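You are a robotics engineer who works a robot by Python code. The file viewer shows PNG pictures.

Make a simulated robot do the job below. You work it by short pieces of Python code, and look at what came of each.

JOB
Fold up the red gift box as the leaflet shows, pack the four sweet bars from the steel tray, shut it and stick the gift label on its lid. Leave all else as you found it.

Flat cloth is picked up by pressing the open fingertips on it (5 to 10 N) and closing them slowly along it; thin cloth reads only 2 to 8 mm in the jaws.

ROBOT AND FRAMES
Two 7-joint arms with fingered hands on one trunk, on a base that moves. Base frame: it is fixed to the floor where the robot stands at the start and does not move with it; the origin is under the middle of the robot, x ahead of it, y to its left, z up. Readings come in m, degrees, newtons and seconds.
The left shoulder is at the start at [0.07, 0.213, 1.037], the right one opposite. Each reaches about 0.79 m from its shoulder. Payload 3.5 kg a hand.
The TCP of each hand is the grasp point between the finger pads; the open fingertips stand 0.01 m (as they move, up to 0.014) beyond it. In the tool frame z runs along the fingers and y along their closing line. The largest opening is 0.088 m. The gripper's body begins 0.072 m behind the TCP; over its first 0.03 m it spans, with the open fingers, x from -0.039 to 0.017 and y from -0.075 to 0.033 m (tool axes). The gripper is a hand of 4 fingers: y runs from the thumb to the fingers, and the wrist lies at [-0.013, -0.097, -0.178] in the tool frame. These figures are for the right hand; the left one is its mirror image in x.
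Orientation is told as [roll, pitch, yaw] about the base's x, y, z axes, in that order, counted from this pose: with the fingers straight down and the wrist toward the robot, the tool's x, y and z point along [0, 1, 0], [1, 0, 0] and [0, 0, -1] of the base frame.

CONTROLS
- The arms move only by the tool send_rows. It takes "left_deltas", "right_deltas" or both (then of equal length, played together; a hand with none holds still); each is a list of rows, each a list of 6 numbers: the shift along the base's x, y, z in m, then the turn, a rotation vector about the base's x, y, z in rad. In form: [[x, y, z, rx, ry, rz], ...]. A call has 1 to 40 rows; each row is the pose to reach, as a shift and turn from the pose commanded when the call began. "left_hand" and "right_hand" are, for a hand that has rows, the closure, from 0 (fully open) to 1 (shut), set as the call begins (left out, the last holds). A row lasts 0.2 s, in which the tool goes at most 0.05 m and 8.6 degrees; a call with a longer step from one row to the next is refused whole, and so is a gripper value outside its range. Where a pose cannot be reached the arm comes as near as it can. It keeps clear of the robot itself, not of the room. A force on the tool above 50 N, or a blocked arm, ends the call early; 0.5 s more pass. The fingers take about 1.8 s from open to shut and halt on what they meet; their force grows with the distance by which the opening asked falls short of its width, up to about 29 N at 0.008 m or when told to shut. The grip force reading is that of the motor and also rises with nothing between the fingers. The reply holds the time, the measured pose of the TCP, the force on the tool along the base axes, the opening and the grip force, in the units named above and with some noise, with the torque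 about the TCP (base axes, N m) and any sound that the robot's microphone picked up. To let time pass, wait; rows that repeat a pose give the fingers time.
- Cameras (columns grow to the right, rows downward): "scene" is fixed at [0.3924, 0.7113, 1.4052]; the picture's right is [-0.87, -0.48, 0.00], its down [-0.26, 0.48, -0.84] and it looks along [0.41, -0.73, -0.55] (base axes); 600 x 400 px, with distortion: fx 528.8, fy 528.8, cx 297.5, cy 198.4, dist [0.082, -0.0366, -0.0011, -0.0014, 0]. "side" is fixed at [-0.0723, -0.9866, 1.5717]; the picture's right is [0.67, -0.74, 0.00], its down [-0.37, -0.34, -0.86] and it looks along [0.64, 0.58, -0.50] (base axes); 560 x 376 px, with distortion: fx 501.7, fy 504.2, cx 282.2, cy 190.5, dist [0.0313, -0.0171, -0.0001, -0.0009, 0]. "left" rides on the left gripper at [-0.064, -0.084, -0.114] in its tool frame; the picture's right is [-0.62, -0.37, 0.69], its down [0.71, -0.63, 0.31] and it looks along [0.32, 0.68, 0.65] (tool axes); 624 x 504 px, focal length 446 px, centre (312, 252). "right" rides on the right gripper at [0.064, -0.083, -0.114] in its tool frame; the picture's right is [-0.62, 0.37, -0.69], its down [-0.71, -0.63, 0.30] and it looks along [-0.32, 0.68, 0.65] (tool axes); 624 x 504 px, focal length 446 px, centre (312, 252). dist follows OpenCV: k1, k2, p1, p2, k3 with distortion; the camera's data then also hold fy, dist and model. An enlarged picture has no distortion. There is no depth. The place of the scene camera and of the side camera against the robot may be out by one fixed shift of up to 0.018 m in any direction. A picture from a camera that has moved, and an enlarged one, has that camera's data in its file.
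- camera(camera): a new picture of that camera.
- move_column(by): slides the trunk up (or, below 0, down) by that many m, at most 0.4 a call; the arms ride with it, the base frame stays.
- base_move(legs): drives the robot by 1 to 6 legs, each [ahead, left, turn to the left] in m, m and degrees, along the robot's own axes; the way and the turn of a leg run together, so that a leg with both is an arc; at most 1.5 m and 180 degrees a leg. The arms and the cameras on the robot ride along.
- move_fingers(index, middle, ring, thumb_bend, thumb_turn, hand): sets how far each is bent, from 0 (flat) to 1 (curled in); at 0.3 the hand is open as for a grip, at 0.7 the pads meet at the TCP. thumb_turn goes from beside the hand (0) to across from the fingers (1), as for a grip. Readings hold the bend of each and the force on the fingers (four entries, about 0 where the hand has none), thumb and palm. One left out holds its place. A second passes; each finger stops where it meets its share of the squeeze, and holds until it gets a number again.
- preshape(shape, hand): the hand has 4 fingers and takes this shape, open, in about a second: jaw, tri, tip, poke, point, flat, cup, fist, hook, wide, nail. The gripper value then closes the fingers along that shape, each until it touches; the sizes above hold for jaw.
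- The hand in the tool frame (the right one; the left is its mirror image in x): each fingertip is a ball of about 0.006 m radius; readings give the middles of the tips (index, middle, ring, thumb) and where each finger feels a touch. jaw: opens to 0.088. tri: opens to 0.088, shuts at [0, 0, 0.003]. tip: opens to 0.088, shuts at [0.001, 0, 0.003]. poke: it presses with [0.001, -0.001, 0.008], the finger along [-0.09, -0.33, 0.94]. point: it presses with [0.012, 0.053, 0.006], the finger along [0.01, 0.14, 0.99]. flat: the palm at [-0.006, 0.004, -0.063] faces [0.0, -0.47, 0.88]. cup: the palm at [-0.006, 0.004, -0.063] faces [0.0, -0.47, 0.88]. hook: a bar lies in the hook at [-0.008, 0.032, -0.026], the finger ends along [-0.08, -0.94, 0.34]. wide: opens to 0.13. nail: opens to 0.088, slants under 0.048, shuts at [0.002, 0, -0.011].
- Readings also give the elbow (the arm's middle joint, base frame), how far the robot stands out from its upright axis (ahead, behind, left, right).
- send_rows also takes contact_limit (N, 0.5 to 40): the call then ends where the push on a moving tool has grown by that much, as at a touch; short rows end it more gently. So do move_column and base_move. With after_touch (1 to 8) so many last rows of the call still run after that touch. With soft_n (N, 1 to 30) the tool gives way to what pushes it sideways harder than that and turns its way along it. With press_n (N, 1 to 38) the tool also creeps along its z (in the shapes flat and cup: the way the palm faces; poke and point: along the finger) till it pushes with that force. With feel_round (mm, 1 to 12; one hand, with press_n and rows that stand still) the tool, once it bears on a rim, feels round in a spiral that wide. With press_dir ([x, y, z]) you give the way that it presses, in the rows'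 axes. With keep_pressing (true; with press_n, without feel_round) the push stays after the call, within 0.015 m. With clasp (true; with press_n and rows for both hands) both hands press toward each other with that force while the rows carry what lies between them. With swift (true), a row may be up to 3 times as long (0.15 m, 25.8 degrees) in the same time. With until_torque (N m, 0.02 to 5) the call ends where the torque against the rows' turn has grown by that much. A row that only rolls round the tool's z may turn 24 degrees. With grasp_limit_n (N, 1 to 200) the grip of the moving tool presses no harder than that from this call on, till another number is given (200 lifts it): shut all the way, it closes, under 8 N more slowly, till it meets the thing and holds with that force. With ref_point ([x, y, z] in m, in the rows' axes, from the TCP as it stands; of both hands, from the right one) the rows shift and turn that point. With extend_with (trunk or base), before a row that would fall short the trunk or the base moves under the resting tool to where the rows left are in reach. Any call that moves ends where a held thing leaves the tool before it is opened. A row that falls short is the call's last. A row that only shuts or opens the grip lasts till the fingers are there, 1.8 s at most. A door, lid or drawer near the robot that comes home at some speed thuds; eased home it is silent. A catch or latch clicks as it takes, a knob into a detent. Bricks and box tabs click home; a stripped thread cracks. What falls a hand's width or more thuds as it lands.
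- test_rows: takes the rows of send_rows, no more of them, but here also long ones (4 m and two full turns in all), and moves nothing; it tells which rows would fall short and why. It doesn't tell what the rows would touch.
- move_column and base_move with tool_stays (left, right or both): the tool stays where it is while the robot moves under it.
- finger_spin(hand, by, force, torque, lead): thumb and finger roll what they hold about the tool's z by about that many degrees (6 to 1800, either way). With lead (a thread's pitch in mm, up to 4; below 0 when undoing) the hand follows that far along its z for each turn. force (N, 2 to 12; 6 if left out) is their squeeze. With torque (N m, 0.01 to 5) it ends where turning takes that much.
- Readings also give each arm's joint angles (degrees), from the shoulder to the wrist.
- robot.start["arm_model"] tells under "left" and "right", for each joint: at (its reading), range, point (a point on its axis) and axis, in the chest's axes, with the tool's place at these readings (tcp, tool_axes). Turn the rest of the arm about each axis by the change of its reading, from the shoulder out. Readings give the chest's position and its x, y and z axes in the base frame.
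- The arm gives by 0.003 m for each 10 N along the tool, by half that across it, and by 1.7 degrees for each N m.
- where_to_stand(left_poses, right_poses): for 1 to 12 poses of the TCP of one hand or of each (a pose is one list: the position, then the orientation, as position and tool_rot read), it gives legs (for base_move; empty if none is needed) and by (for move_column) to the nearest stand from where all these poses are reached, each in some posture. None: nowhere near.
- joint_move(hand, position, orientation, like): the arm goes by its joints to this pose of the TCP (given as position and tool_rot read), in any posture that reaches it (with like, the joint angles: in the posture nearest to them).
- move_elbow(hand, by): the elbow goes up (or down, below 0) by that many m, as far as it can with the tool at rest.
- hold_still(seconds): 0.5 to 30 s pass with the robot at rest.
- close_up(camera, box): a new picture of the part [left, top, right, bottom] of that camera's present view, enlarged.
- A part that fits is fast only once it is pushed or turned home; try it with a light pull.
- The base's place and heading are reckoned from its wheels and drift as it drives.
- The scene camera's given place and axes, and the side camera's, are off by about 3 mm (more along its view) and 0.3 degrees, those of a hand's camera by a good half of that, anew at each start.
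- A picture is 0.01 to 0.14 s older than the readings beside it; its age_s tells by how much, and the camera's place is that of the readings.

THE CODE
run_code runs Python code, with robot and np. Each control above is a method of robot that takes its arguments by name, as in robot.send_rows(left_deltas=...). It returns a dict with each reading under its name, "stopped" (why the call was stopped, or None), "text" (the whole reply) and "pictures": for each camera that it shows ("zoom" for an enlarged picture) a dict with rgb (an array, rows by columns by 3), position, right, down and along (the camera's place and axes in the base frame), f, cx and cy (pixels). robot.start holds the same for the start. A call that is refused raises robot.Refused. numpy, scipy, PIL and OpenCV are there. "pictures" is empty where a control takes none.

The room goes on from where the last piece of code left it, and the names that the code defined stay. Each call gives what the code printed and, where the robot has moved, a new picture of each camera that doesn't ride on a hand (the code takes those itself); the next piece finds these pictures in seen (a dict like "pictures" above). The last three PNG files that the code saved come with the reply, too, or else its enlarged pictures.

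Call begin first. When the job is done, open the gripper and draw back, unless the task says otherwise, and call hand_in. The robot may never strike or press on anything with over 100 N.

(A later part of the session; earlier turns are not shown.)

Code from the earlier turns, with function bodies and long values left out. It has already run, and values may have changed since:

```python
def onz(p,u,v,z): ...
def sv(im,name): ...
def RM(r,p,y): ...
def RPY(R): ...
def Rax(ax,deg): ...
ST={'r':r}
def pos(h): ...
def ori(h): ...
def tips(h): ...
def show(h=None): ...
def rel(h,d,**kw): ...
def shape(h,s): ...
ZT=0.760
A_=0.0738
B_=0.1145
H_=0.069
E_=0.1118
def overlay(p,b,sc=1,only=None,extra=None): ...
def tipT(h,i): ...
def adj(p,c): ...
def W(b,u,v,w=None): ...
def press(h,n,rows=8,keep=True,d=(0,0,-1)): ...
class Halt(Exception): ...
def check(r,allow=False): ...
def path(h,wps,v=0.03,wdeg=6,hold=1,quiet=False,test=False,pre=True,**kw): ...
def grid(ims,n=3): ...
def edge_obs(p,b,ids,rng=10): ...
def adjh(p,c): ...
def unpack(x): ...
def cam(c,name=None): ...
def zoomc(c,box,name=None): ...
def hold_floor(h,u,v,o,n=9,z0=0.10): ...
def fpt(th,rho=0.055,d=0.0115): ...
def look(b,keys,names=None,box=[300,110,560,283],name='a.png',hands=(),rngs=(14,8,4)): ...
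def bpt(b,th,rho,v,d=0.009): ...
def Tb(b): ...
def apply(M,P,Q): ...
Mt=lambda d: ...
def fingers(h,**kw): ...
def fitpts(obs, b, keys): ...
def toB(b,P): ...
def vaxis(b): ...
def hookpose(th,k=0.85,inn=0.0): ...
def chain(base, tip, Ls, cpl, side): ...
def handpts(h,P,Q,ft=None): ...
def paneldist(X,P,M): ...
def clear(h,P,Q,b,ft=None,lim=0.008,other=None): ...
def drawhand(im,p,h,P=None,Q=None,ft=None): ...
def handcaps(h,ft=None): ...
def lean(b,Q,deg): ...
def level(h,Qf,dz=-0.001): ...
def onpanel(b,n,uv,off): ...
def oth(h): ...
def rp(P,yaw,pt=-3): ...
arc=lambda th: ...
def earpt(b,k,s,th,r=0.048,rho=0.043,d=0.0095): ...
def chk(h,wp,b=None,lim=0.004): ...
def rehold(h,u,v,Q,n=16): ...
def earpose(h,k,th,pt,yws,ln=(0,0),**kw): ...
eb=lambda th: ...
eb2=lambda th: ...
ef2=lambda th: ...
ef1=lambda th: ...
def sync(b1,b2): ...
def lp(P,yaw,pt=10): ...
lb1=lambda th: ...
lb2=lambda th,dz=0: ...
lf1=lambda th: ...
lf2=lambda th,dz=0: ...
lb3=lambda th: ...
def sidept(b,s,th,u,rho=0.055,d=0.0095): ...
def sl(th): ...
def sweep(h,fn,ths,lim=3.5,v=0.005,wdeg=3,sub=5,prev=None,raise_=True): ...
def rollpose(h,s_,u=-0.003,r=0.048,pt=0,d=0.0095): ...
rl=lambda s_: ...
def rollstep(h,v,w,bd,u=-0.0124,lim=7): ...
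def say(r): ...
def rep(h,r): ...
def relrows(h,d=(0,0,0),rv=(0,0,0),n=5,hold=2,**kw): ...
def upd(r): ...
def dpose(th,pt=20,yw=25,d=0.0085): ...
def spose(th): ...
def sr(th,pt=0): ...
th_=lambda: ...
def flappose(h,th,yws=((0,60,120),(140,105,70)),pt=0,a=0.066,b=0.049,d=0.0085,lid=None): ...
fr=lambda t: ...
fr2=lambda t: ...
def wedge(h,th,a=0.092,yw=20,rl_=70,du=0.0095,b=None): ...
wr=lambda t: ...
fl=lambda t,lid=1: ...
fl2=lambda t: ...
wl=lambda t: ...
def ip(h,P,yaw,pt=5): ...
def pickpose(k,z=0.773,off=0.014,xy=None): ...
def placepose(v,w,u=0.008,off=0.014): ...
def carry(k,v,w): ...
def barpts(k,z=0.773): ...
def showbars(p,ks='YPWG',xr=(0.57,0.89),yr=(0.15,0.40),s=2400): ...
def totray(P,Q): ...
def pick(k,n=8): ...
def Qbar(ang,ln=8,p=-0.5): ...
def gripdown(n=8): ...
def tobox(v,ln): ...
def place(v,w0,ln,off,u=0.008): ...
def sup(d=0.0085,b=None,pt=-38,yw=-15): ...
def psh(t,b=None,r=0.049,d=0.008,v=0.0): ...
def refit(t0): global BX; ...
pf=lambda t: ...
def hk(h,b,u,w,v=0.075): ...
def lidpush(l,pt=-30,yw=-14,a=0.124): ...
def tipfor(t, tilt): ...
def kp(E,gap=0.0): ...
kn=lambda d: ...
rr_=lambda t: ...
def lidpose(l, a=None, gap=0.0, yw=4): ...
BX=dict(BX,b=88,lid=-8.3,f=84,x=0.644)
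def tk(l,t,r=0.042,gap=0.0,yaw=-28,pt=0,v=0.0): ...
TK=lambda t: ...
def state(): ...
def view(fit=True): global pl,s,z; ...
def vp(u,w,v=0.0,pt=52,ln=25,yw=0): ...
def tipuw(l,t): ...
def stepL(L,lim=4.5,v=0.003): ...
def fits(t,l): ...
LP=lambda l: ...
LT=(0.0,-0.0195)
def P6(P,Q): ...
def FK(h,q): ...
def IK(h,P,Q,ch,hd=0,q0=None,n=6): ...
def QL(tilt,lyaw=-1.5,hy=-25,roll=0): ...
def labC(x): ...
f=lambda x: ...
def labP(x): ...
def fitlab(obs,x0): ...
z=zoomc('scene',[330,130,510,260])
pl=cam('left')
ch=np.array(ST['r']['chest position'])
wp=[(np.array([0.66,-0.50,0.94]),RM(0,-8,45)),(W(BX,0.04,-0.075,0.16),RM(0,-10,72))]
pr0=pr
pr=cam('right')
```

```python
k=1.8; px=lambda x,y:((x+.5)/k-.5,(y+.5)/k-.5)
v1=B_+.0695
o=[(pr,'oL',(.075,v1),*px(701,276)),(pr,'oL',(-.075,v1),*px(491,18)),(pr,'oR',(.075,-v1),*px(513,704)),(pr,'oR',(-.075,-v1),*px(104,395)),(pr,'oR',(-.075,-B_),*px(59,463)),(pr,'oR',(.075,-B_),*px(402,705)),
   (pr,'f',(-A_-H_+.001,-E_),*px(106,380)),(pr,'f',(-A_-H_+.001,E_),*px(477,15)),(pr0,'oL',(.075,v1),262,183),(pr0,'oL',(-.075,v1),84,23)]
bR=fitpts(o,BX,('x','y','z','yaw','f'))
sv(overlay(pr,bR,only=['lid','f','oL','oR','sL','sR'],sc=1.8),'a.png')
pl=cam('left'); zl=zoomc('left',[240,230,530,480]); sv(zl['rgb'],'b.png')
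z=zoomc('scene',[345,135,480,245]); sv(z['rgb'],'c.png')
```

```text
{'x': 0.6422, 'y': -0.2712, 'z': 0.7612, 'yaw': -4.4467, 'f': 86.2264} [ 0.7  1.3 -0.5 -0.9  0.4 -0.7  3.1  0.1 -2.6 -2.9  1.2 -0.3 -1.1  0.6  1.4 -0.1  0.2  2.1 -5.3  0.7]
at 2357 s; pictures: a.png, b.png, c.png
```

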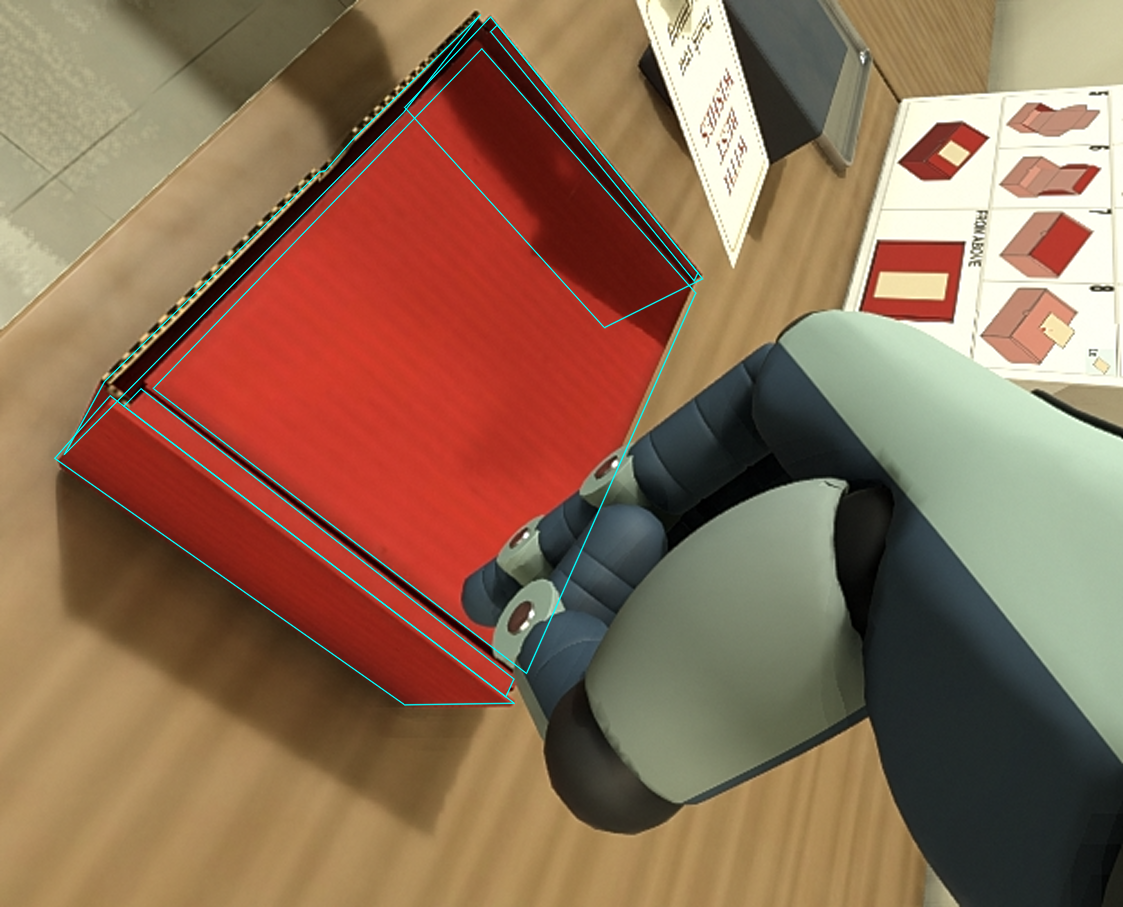

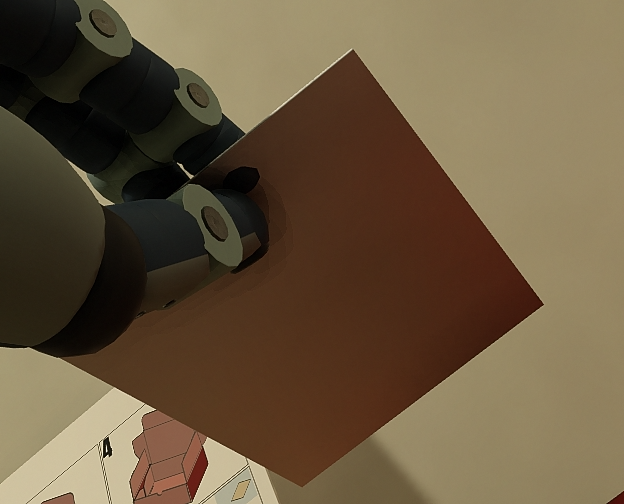

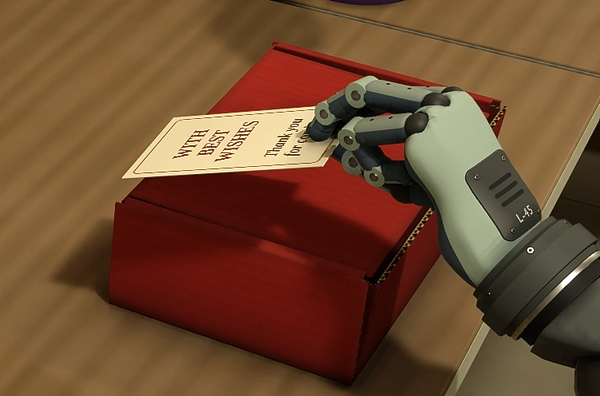

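```python
BX=dict(bR,b=90,lid=91.5)
os_=[(z,'oL',(.075,v1),116,202),(z,'oL',(.075,B_),109,303),(z,'oL',(-.075,B_),351,384),(z,'oL',(-.075,v1),371,283),(z,'oR',(.075,-v1),275,43),(z,'oR',(-.075,-v1),500,102)]
bS=fitpts(os_,BX,('x','y','yaw'))
sync(BX,bS)
z=zoomc('scene',[345,135,480,245])
ob=[(pr,0,*px(734,267)),(pr,3,*px(769,163)),(zl,1,353,49),(zl,0,543,305),(zl,3,302,487),(z,0,173,117),(z,3,122,178),(z,2,323,166)]
x0=np.r_[pos('left')+[0.048,0,-0.015],-1.5,19,0]
xa=fitlab(ob,x0); xs=fitlab(ob[5:],xa); xr=fitlab(ob[:5],xa)
for x_ in (xa,xs,xr): print(np.round([toB(BX,c) for c in labP(x_)],4).tolist())
```

```text
{'x': 0.6456, 'y': -0.2747, 'yaw': -3.7987} [ 0.5  0.5  0.  -1.3  0.9  1.4 -2.1 -0.1 -1.2 -1.1  0.7  0.2]
[ 0.6548 -0.158   0.8911  0.0203 19.1873  1.5153] [ 0.5 -1.7  1.1 -2.1 -0.1 -2.2  2.6 -1.4 -1.8 -1.3 -2.2  4.1 -3.7  2.3 -2.   4.8]
[ 0.6562 -0.1659  0.8893  0.1795 19.8055  0.4316] [-0.  0. -0.  0.  0. -0.]
[ 0.6561 -0.1578  0.891   0.1058 19.2979  1.0396] [ 1.8 -0.7  1.4 -1.1 -0.1  0.1  1.5 -0.5 -0.5  0.8]
[[0.06, 0.0804, 0.1114], [-0.0473, 0.072, 0.1489], [-0.0525, 0.1473, 0.1507], [0.0548, 0.1557, 0.1133]]
[[0.0622, 0.0728, 0.1097], [-0.0447, 0.0642, 0.1483], [-0.0506, 0.1394, 0.1489], [0.0563, 0.1481, 0.1102]]
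[[0.0614, 0.0808, 0.1115], [-0.0458, 0.0723, 0.1492], [-0.0513, 0.1476, 0.1505], [0.0559, 0.1561, 0.1128]]
at 2357 s; pictures: 2202_zoom.png
```

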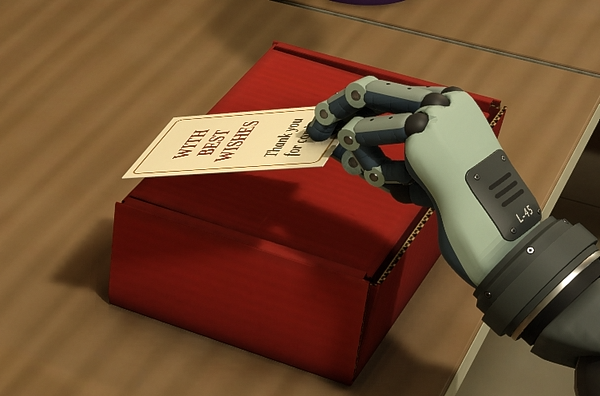

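```python
BX['yaw']=-4.2
WL=0.0722   # lid top at the label's far edge, above the table
def labM(x): return Rax((0,0,1),x[3])@Rax((0,1,0),x[4])@Rax((1,0,0),x[5])
def handfor(x,pitch,h,du=0,dv=0):
    # hand pose that brings the label (now at pose x) to the target with far edge h above the lid
    Rn=labM(x); Rt=Rax((0,0,1),BX['yaw'])@Rax((0,1,0),pitch); D=Rt@Rn.T
    En=np.array(x[:3])+Rn@[0.057,0,0]; Et=W(BX,0.057+du,LT[1]+dv,WL+h)
    return Et+D@(pos('left')-En),D@ori('left')
xm=(xa+xr)/2
P,Q=handfor(xm,17,0.012); print(P,RPY(Q),toB(BX,P))
wp=[(np.array([P[0],P[1],pos('left')[2]-0.01]),Q),(P,Q)]
chk('left',wp,lim=0.01)
path('left',wp,v=0.01,wdeg=2,contact_limit=3,hold=3)
pr=cam('right'); z=zoomc('scene',[345,125,480,225]); zl=zoomc('left',[240,230,530,480])
T_=np.array([W(BX,su*0.057,LT[1]+sv_*0.03775,0.071) for su,sv_ in((1,-1),(-1,-1),(-1,1),(1,1))])
sv(overlay(pr,BX,only=['sL','sR'],sc=1.8,extra=T_),'a.png'); sv(zl['rgb'],'b.png'); sv(overlay(z,BX,only=['x'],extra=T_),'c.png')
```

```text
[ 0.5967 -0.2882  0.877 ] [ -2.6148 -78.5804 -17.6162] [-0.0441 -0.0202  0.117 ]
left p [0.5968, -0.2883, 0.8779] rot [-3.0, -78.6, -17.2] F [0.1, -0.2, 0.1] w 0.0001 ff [2.6, 2.9, 0.0, 0.0, 5.6, 0.0] q [16, 47, 113, 115, -57, -8, -148]
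left joints allow a turn about the tool's z of: [50.0, -110.0]
at 2364 s; pictures: scene, side, a.png, b.png, c.png
```

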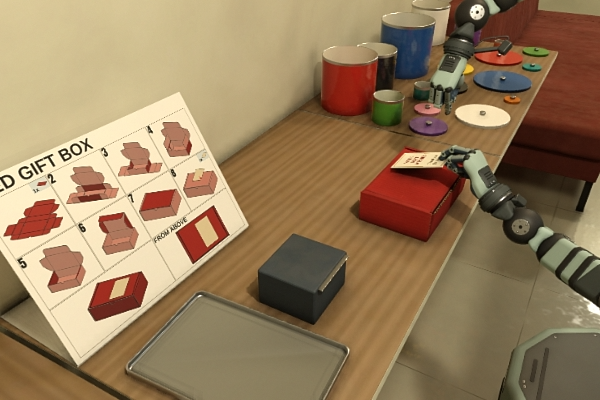

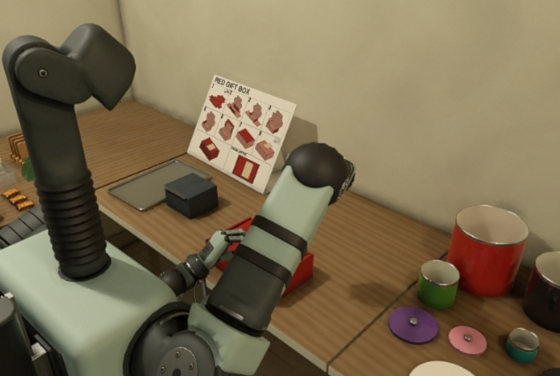

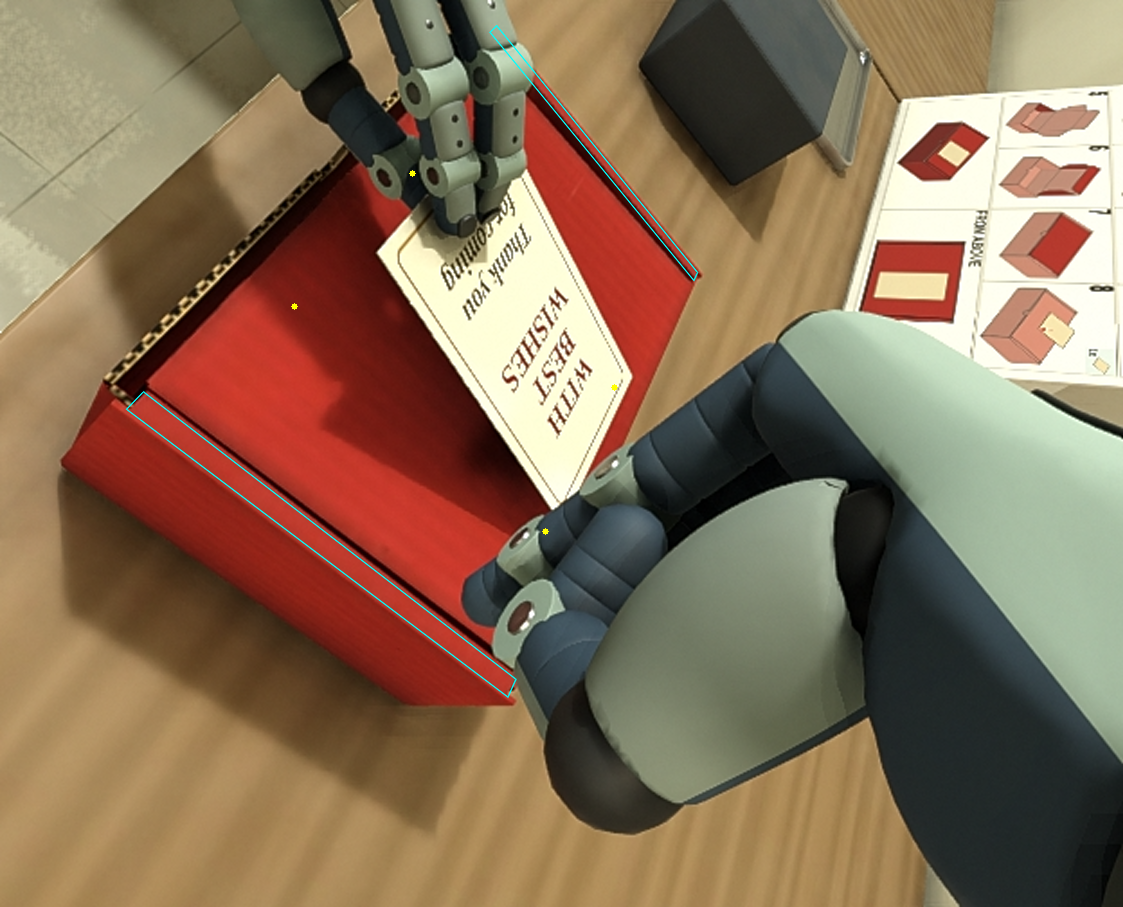

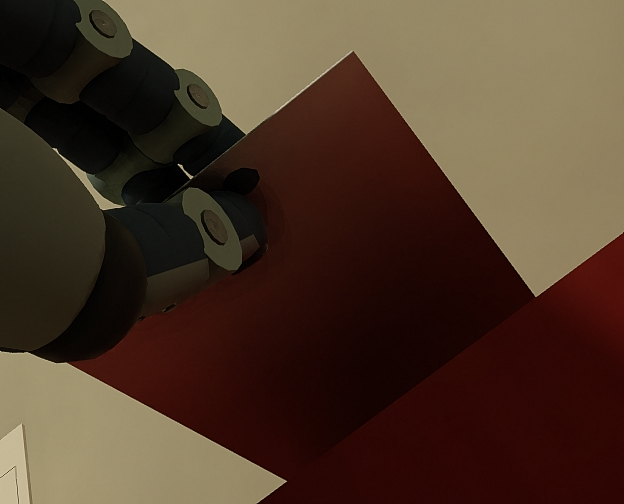

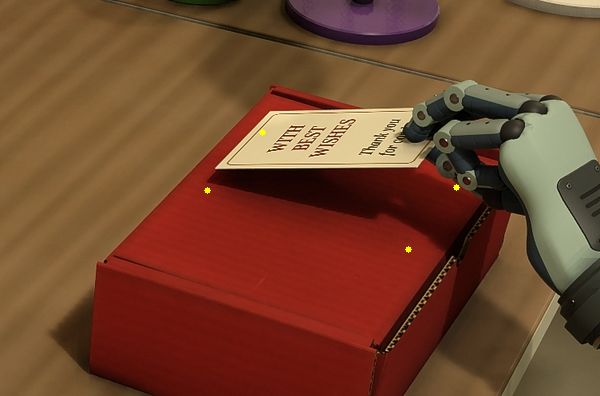

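```python
ob=[(pr,1,*px(378,252)),(pr,3,*px(633,376)),(pr,0,*px(560,508)),(z,0,272,110),(z,3,215,168),(z,2,417,167),(zl,1,353,51)]
x0=np.r_[pos('left')+[0.048,0,-0.015],-4,17,0]
xa=fitlab(ob,x0); xs=fitlab(ob[3:6],xa); xr=fitlab(ob[:3],xa)
for x_ in (xa,xs,xr): print(np.round([toB(BX,c) for c in labP(x_)],4).tolist())
```

```text
[ 0.6405 -0.2915  0.8614 -3.7639 16.9507  1.42  ] [-3.2 -0.3  1.6 -1.6  2.2  7.9 -2.3  4.  -0.5 -0.2  1.5  1.2 -1.5 -0.7]
[ 0.6399 -0.2892  0.8643 -5.025  17.9121 -0.8375] [-0.  0. -0. -0. -0. -0.]
[ 0.6479 -0.2751  0.8425 -6.6322 13.3864  1.2897] [-0.  0. -0. -0. -0. -0.]
[[0.0543, -0.0576, 0.0838], [-0.0547, -0.0585, 0.1171], [-0.0548, 0.017, 0.1189], [0.0543, 0.0179, 0.0856]]
[[0.0529, -0.0566, 0.0873], [-0.0556, -0.055, 0.1223], [-0.0549, 0.0204, 0.1213], [0.0536, 0.0189, 0.0862]]
[[0.0596, -0.0435, 0.0685], [-0.0512, -0.0388, 0.0949], [-0.0476, 0.0366, 0.0965], [0.0632, 0.0319, 0.0702]]
at 2364 s; pictures: none, as the robot has not moved
```

```python
xa=fitlab(ob[:2]+ob[3:],xa); print(np.round([toB(BX,c) for c in labP(xa)],4).tolist())
P,Q=handfor(xa,16.5,0.002,du=-0.0005); print(P-pos('left'),RPY(Q))
path('left',[(P,Q)],v=0.003,wdeg=1,contact_limit=3,hold=3)
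path('right',[(W(BX,0.045,-0.11,0.16),RM(0,6,80))],v=0.015,contact_limit=4,quiet=True)
pr=cam('right'); z=zoomc('scene',[365,135,465,202])
sv(overlay(pr,BX,only=['sL','sR'],sc=1.8,extra=T_),'a.png'); sv(overlay(z,BX,only=['x'],extra=T_),'c.png')
```

```text
[ 0.6412 -0.2923  0.8611 -4.3929 16.903   0.6647] [-2.5  0.5  1.3  1.  -2.1  2.3 -1.3 -0.7 -0.5  1.8 -0.7 -1.3]
[[0.0548, -0.059, 0.0842], [-0.0543, -0.0586, 0.1173], [-0.0538, 0.0169, 0.1181], [0.0553, 0.0165, 0.085]]
[ 0.0013  0.0014 -0.0111] [ -5.8218 -79.1203 -14.0473]
left p [0.597, -0.287, 0.8671] rot [-5.6, -79.0, -13.9] F [-0.1, 0.4, 0.7] w 0.0001 ff [2.6, 2.9, 0.1, 0.1, 5.7, 0.2] q [16, 46, 112, 113, -58, -9, -147]
left joints allow a turn about the tool's z of: [50.0, -110.0]
at 2368 s; pictures: scene, side, a.png, c.png
```

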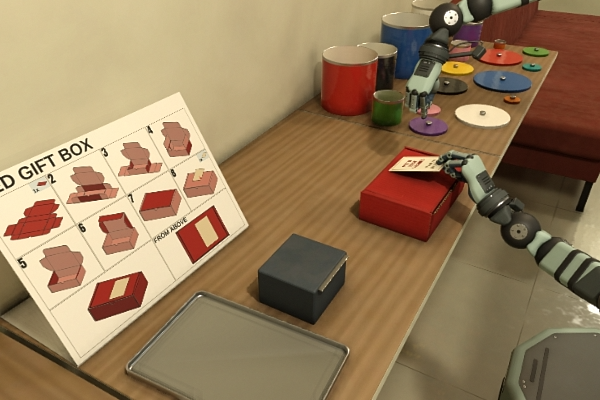

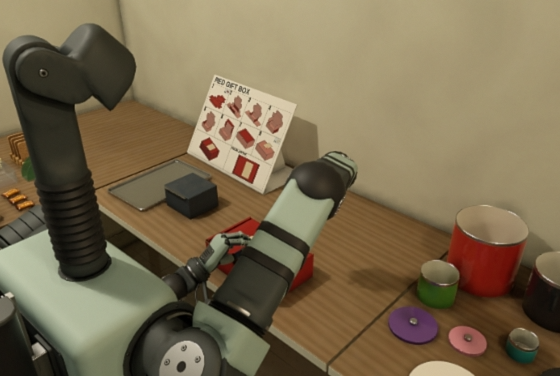

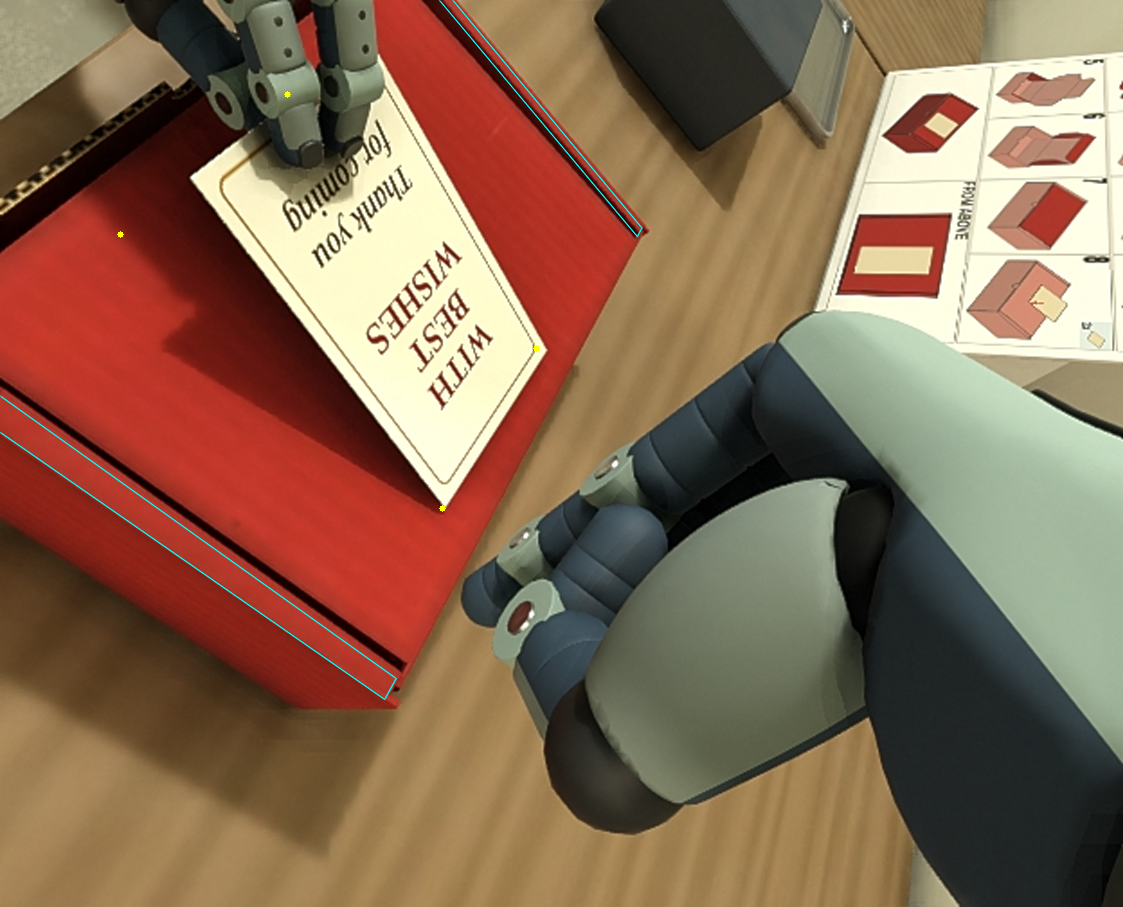

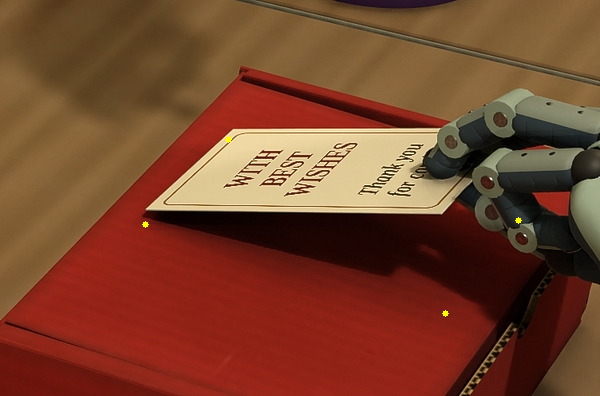

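```python
ob=[(pr,1,*px(191,178)),(pr,0,*px(443,507)),(pr,3,*px(547,350)),(z,0,234,129),(z,3,146,210),(z,2,442,214)]
xa=fitlab(ob,np.r_[pos('left')+[0.048,0,-0.015],-4,17,0]); print(np.round([toB(BX,c) for c in labP(xa)],4).tolist())
for nm,p_,pts in [('R',pr,[px(443,507),px(547,350),px(404,662),px(639,237),px(398,706),px(648,231),px(480,530),px(577,357)]),('S',z,[(234,129),(146,210),(236,79),(6,322),(241,68)])]:
    print(nm,[np.round(toB(BX,onz(p_,*q,ZT+0.0722))[:2],4).tolist() for q in pts])
```

```text
[ 0.6439 -0.2912  0.8524 -5.6145 17.6229  0.627 ] [-2.5 -2.2  1.2  1.2 -1.1  0.4 -1.5  0.  -1.2  0.6 -0.2 -0.8]
[[0.0564, -0.0589, 0.0748], [-0.0522, -0.0562, 0.1093], [-0.0501, 0.0192, 0.1101], [0.0585, 0.0166, 0.0755]]
R [[0.0565, -0.0574], [0.0605, 0.0207], [0.0702, -0.1035], [0.0714, 0.1068], [0.075, -0.1144], [0.0739, 0.1145], [0.0714, -0.055], [0.0726, 0.0293]]
S [[0.0576, -0.0636], [0.0605, 0.0106], [0.0731, -0.1018], [0.0695, 0.1069], [0.0751, -0.1115]]
at 2368 s; pictures: none, as the robot has not moved
```

```python
P,Q=handfor(xa,16.5,0.002,du=-0.0015,dv=0.0003); print(P-pos('left'),RPY(Q))
path('left',[(P,Q)],v=0.002,wdeg=0.7,contact_limit=3,hold=2,quiet=True)
P2=P+W(BX,-0.001,0,0)-W(BX,0,0,0)+[0,0,-0.006]
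path('left',[(P2,Q)],v=0.0015,wdeg=0.7,contact_limit=3,hold=3)
print(toB(BX,pos('left')),clear('left',pos('left'),ori('left'),BX,lim=0.015))
pr=cam('right'); z=zoomc('scene',[365,135,465,202])
sv(overlay(pr,BX,only=['sL','sR'],sc=1.8,extra=T_),'a.png'); sv(overlay(z,BX,only=['x'],extra=T_),'c.png')
```

```text
[-0.0026 -0.0003 -0.0029] [ -8.1431 -80.1874  -9.8001]
left p [0.5913, -0.287, 0.8588] rot [-7.6, -80.2, -10.1] F [-1.3, -0.3, 0.7] w 0.0002 ff [2.7, 2.4, 0.0, 0.0, 5.2, 0.0] q [14, 44, 112, 111, -61, -11, -149]
left joints allow a turn about the tool's z of: [40.0, -110.0]
[-0.0496 -0.0194  0.0988] thumb-f:11 thenar-f:11 thumb-lid:13 thumb-t:14
at 2372 s; pictures: scene, side, a.png, c.png
```

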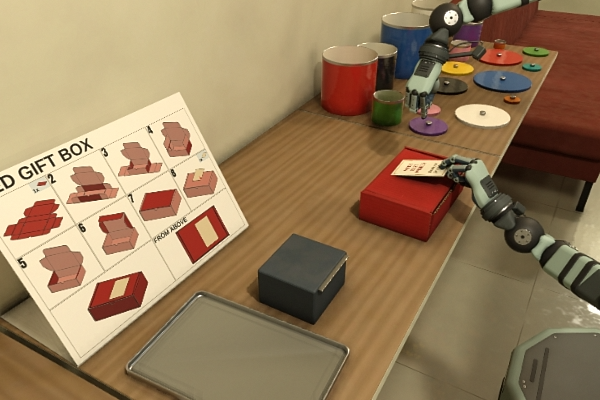

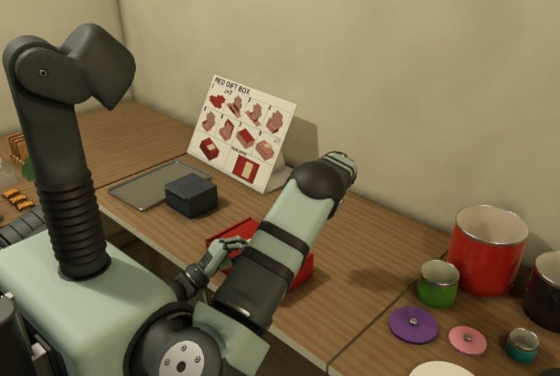

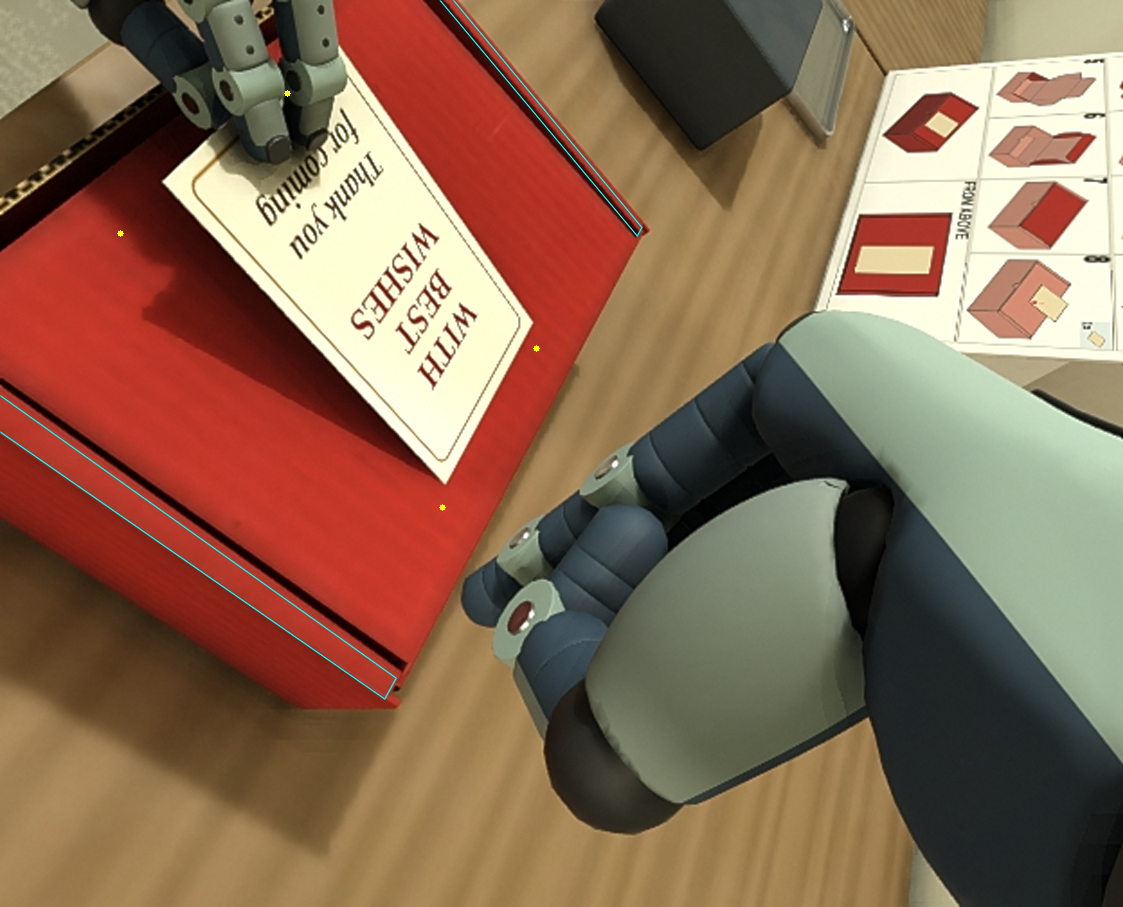

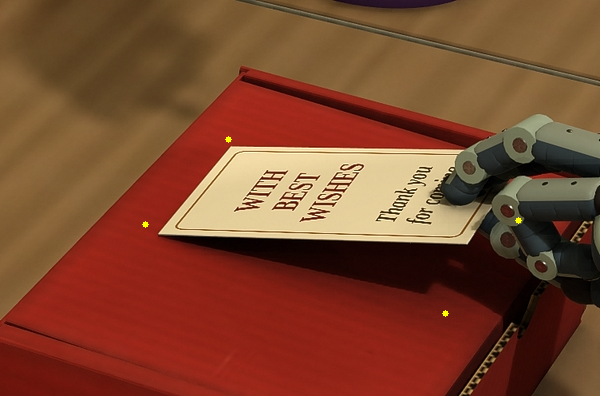

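```python
ob=[(pr,1,*px(163,181)),(pr,0,*px(445,483)),(pr,3,*px(532,323)),(z,0,230,147),(z,3,159,235),(z,2,468,245)]
xa=fitlab(ob,np.r_[pos('left')+[0.048,0,-0.015],-4,14,0]); print(np.round([toB(BX,c) for c in labP(xa)],4).tolist())
for wl in (0.0722,0.071):
  for nm,p_,pts in [('R',pr,[px(445,483),px(532,323),px(404,662),px(639,237)]),('S',z,[(230,147),(159,235),(236,79),(6,322)])]:
    print(wl,nm,[np.round(toB(BX,onz(p_,*q,ZT+wl))[:2],4).tolist() for q in pts])
```

```text
[ 0.6377 -0.2869  0.8463 -0.9821 14.7123 -0.072 ] [-2.6 -1.4  0.7  0.9 -0.7 -0.7 -0.7 -0.5 -2.   1.  -0.2 -0.9]
[[0.0538, -0.0505, 0.0719], [-0.0563, -0.0567, 0.1008], [-0.0605, 0.0187, 0.1007], [0.0496, 0.0249, 0.0718]]
0.0722 R [[0.0531, -0.0505], [0.0501, 0.0245], [0.0702, -0.1036], [0.0715, 0.1065]]
0.0722 S [[0.0533, -0.0497], [0.049, 0.0245], [0.0731, -0.1018], [0.0695, 0.1069]]
0.071 R [[0.0535, -0.0498], [0.0505, 0.0256], [0.0708, -0.1032], [0.0721, 0.1081]]
0.071 S [[0.054, -0.0518], [0.0498, 0.0226], [0.0739, -0.104], [0.0703, 0.1051]]
at 2372 s; pictures: none, as the robot has not moved
```

```python
P,Q=handfor(xa,xa[4],0.0,du=-0.0005); P[2]=pos('left')[2]+0.0005; print(P-pos('left'),RPY(Q))
path('left',[(P,Q)],v=0.0012,wdeg=0.7,contact_limit=3,hold=3)
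pr=cam('right'); z=zoomc('scene',[365,135,465,202])
sv(overlay(pr,BX,only=['sL','sR'],sc=1.8,extra=T_),'a.png'); sv(overlay(z,BX,only=['x'],extra=T_),'c.png')
```

```text
[ 0.0045 -0.0013  0.0005] [ -7.1965 -80.1887 -13.7338]
left p [0.598, -0.289, 0.8583] rot [-5.4, -80.2, -15.3] F [0.0, 0.8, 0.3] w 0.0002 ff [2.8, 2.5, 0.0, 0.1, 5.2, 0.1] q [16, 45, 112, 110, -59, -12, -146]
left joints allow a turn about the tool's z of: [50.0, -120.0]
at 2373 s; pictures: scene, side, a.png, c.png
```

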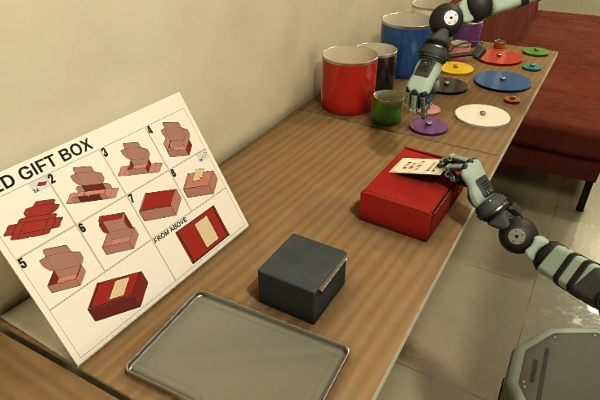

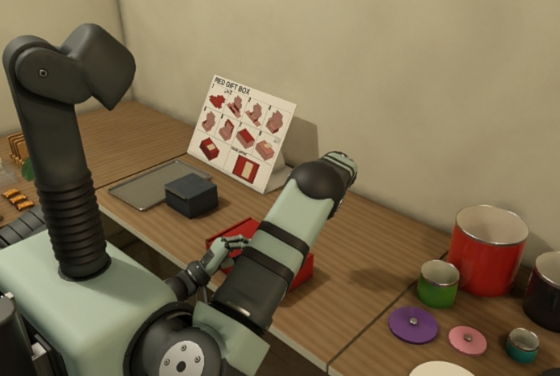

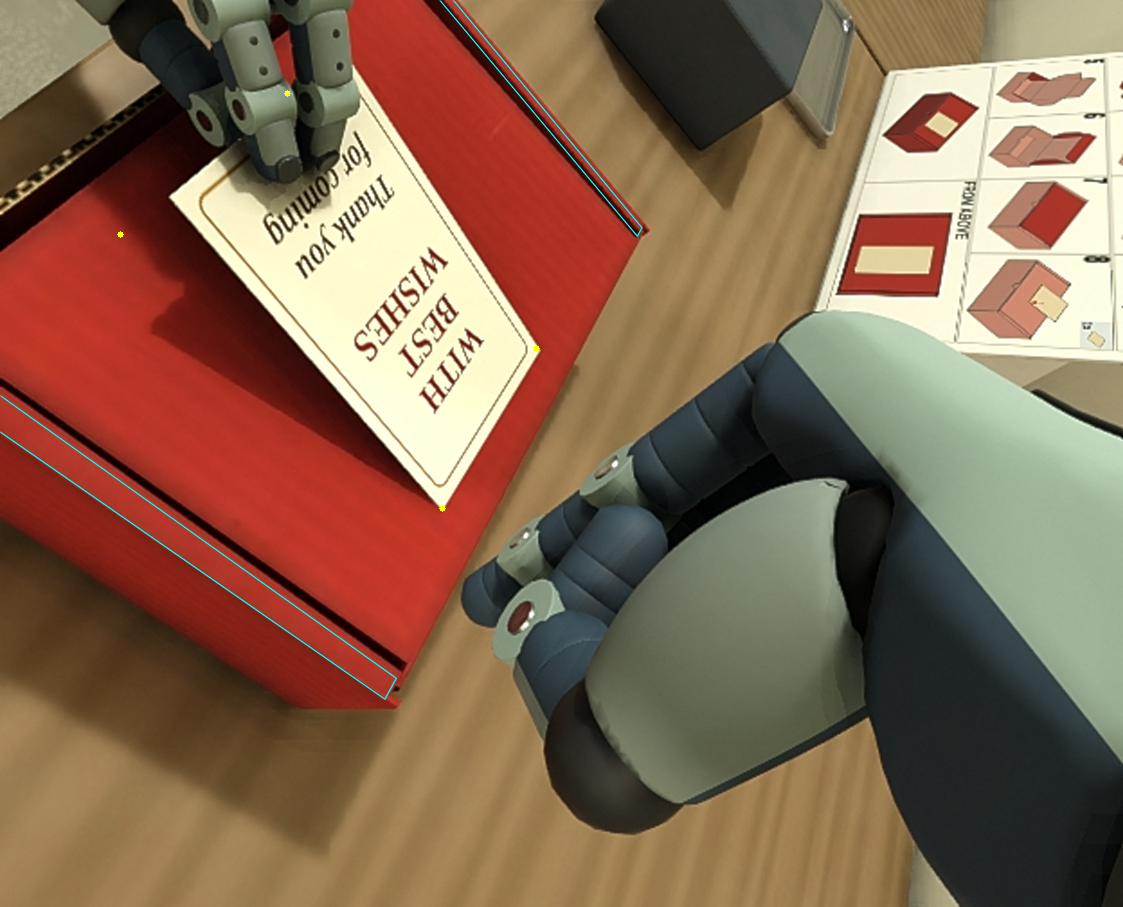

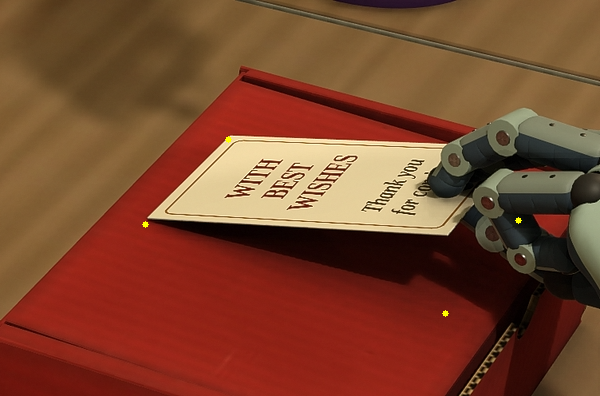

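```python
tP=np.array([0.0023,0.0053,0.0045]); QP=RM(0,-8,76)
def pk(u,v,w): return W(BX,u,v,w)-QP@tP,QP
wp=[pk(0.05,-0.04,0.13),pk(0.0505,LT[1],0.10),pk(0.0505,LT[1],0.088)]
chk('right',wp,lim=0.002)
path('right',wp,v=0.01,wdeg=3,contact_limit=3,hold=3); print(toB(BX,tips('right')[0]))
pr=cam('right'); z=zoomc('scene',[365,125,465,192])
sv(overlay(pr,BX,only=['x'],sc=1.5,extra=T_),'a.png'); sv(overlay(z,BX,only=['x'],extra=T_),'c.png')
```

```text
right p [0.6897, -0.2988, 0.8511] rot [-0.1, -7.7, 76.2] F [-0.6, 0.2, 0.2] w 0.0 ff [0.1, 0.0, 0.0, 0.0, 0.0, 0.0] q [109, -8, 30, 56, -16, -30, -52]
right joints allow a turn about the tool's z of: [70.0, -20.0]
[ 0.0462 -0.0263  0.0886]
at 2379 s; pictures: scene, side, a.png, c.png
```

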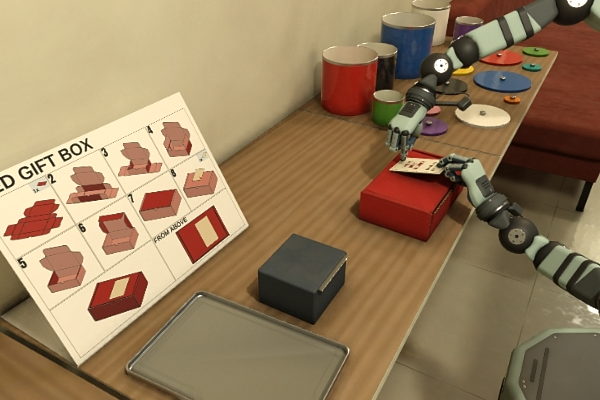

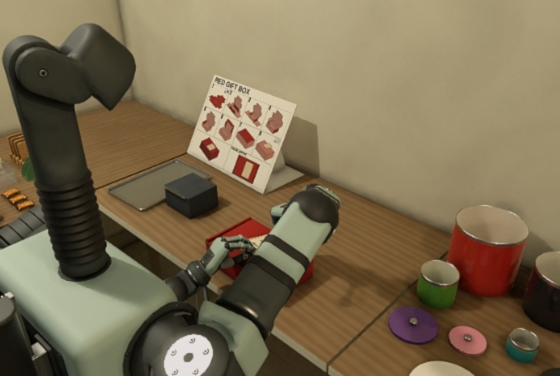

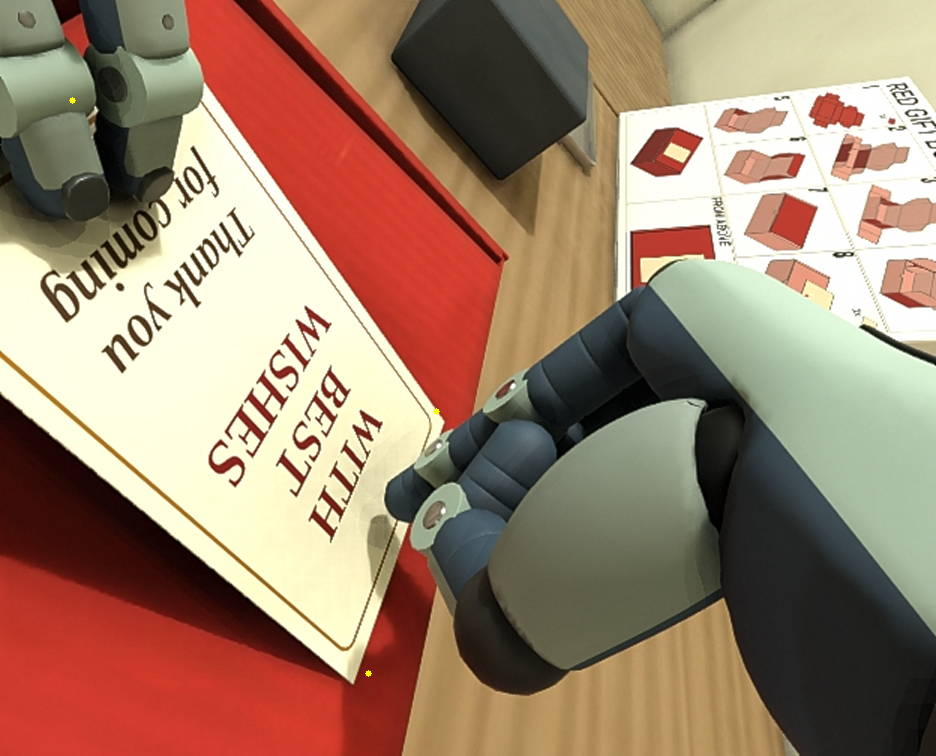

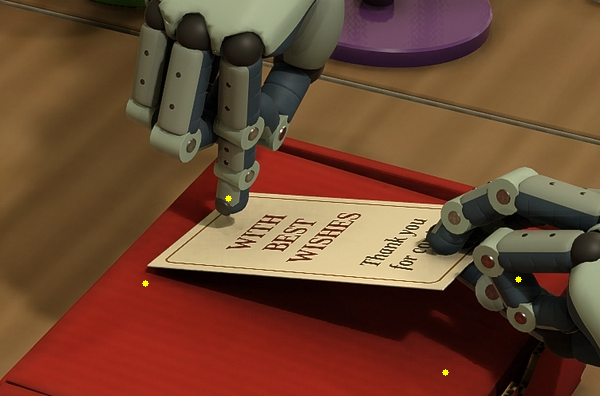

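```python
k=1.5
print('R',[np.round(toB(BX,onz(pr,*q,ZT+0.0718))[:2],4).tolist() for q in [px(354,684),px(445,421),px(501,266)]])
print('S',[np.round(toB(BX,onz(z,*q,ZT+0.0718))[:2],4).tolist() for q in [(146,268),(6,381)]])
ob=[(pr,0,*px(354,684)),(pr,3,*px(445,421)),(z,3,146,268),(z,2,444,290)]
xa=fitlab(ob,np.r_[pos('left')+[0.048,0,-0.012],-4,14,0]); print(np.round([toB(BX,c) for c in labP(xa)],4).tolist())
show('left'); print(tipT('right',0))
```

```text
R [[0.0535, -0.0608], [0.0604, 0.0166], [0.0692, 0.1032]]
S [[0.0612, 0.0093], [0.0698, 0.1065]]
[ 0.642  -0.292   0.8471 -6.6957 14.5936  3.0835] [-0.1  1.   1.3 -1.2  1.1  1.  -0.7  0.1]
[[0.0543, -0.0607, 0.0708], [-0.0559, -0.0559, 0.0995], [-0.0516, 0.0194, 0.1035], [0.0586, 0.0146, 0.0747]]
left p [0.598, -0.289, 0.8584] rot [-5.4, -80.2, -15.3] F [0.7, -0.4, 0.5] w 0.0002 ff [2.9, 2.2, 0.0, 0.0, 5.1, 0.0] q [16, 45, 112, 110, -59, -12, -146]
right joints allow a turn about the tool's z of: [70.0, -20.0]
[ 0.0028 -0.0031  0.0021]
at 2379 s; pictures: none, as the robot has not moved
```

```python
path('left',[(pos('left')+[0,0.0003,0],Rax((0,0,1),1.3)@ori('left'))],v=0.001,wdeg=0.7,hold=1,quiet=True,pre=False)
tP=tipT('right',0)
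path('right',[pk(0.0505,LT[1]+0.001,0.086)],v=0.003,contact_limit=3,hold=2,quiet=True); print(toB(BX,tips('right')[0]))
for i in range(9):
    r=rel('right',[0,0,-0.0012],v=0.0012,quiet=True,pre=False,hold=1); print(toB(BX,tips('right')[0]),r['right_finger forces'][0],r['left_finger forces'])
    if r['right_finger forces'][0]>0.8: break
pr=cam('right'); z=zoomc('scene',[365,125,465,192])
sv(overlay(pr,BX,only=['x'],sc=1.5,extra=T_),'a.png'); sv(overlay(z,BX,only=['x'],extra=T_),'c.png')
```

```text
[ 0.051  -0.0187  0.0857]
[ 0.0511 -0.0189  0.0858] 0.0 [2.6, 2.9, 0.1, 0.2, 5.6, 0.1]
[ 0.0498 -0.0189  0.0847] 0.0 [2.7, 2.8, 0.1, 0.0, 5.6, 0.0]
[ 0.0507 -0.0194  0.0835] 0.0 [2.7, 2.9, 0.0, 0.0, 5.6, 0.0]
[ 0.0502 -0.0186  0.0815] 0.0 [2.7, 2.7, 0.0, 0.1, 5.5, 0.0]
[ 0.0505 -0.018   0.0808] 0.2 [3.0, 2.7, 0.0, 0.0, 5.6, 0.0]
[ 0.0515 -0.0188  0.08  ] 0.4 [3.1, 2.6, 0.1, 0.1, 5.6, 0.0]
[ 0.0524 -0.0175  0.0804] 2.0 [3.0, 2.5, 0.0, 0.0, 5.6, 0.1]
at 2385 s; pictures: scene, side, a.png, c.png
```

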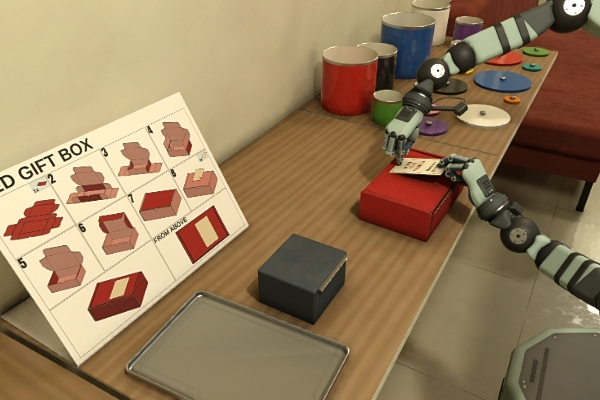

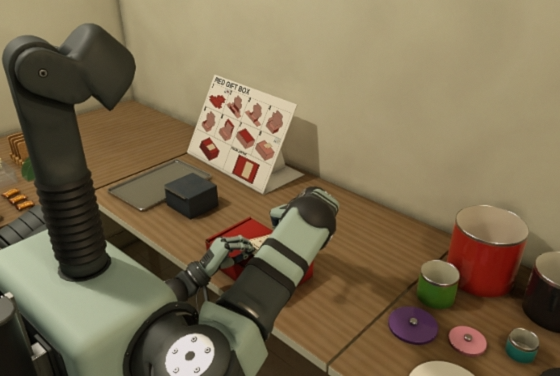

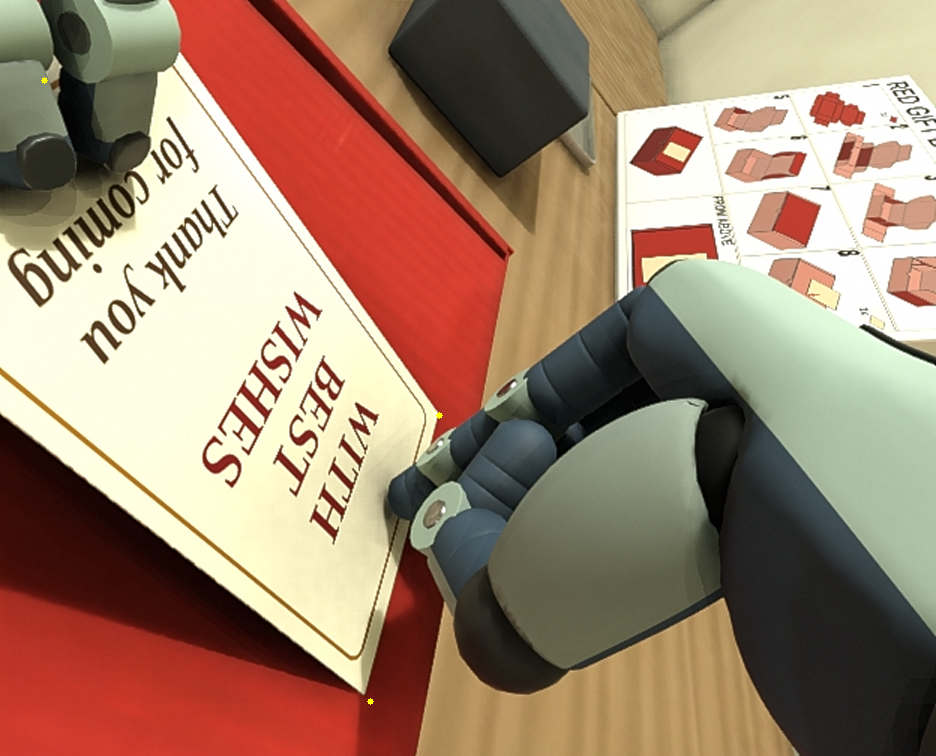

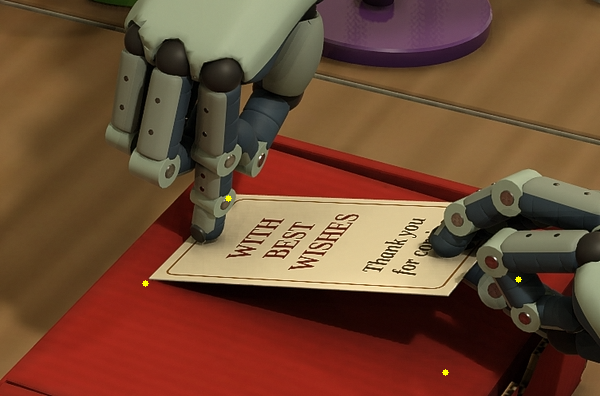

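```python
press('right',2.0,rows=4); print(toB(BX,tips('right')[0]))
print(ST['r']['left_bend'])
r=fingers('left',index=0.55,middle=0.55); show('left'); print([toB(BX,t) for t in tips('left')])
pr=cam('right'); z=zoomc('scene',[365,125,475,198])
sv(overlay(pr,BX,only=['x'],sc=1.5,extra=T_),'a.png'); sv(overlay(z,BX,only=['x'],extra=T_),'c.png')
```

```text
right p [0.6957, -0.2913, 0.8426] rot [-0.2, -8.2, 76.1] F [-0.3, -0.1, -0.5] w 0.0 ff [0.1, 0.0, 0.0, 0.0, 0.0, 0.0] q [106, -10, 30, 52, -16, -31, -53]
right joints allow a turn about the tool's z of: [70.0, -20.0]
[ 0.0535 -0.0136  0.0796]
[0.7, 0.71, 1.0, 0.7, 1.0]
left p [0.5953, -0.2891, 0.8595] rot [-5.6, -80.1, -14.1] F [0.7, 0.1, 1.1] w 0.0032 ff [0.1, 0.0, 0.0, 0.0, 0.2, 0.1] q [16, 44, 112, 110, -60, -12, -147]
[array([-0.043 , -0.0297,  0.11  ]), array([-0.039 , -0.0168,  0.1095]), array([-0.0931,  0.0131,  0.1044]), array([-0.0436, -0.023 ,  0.0937])]
at 2388 s; pictures: scene, side, a.png, c.png
```

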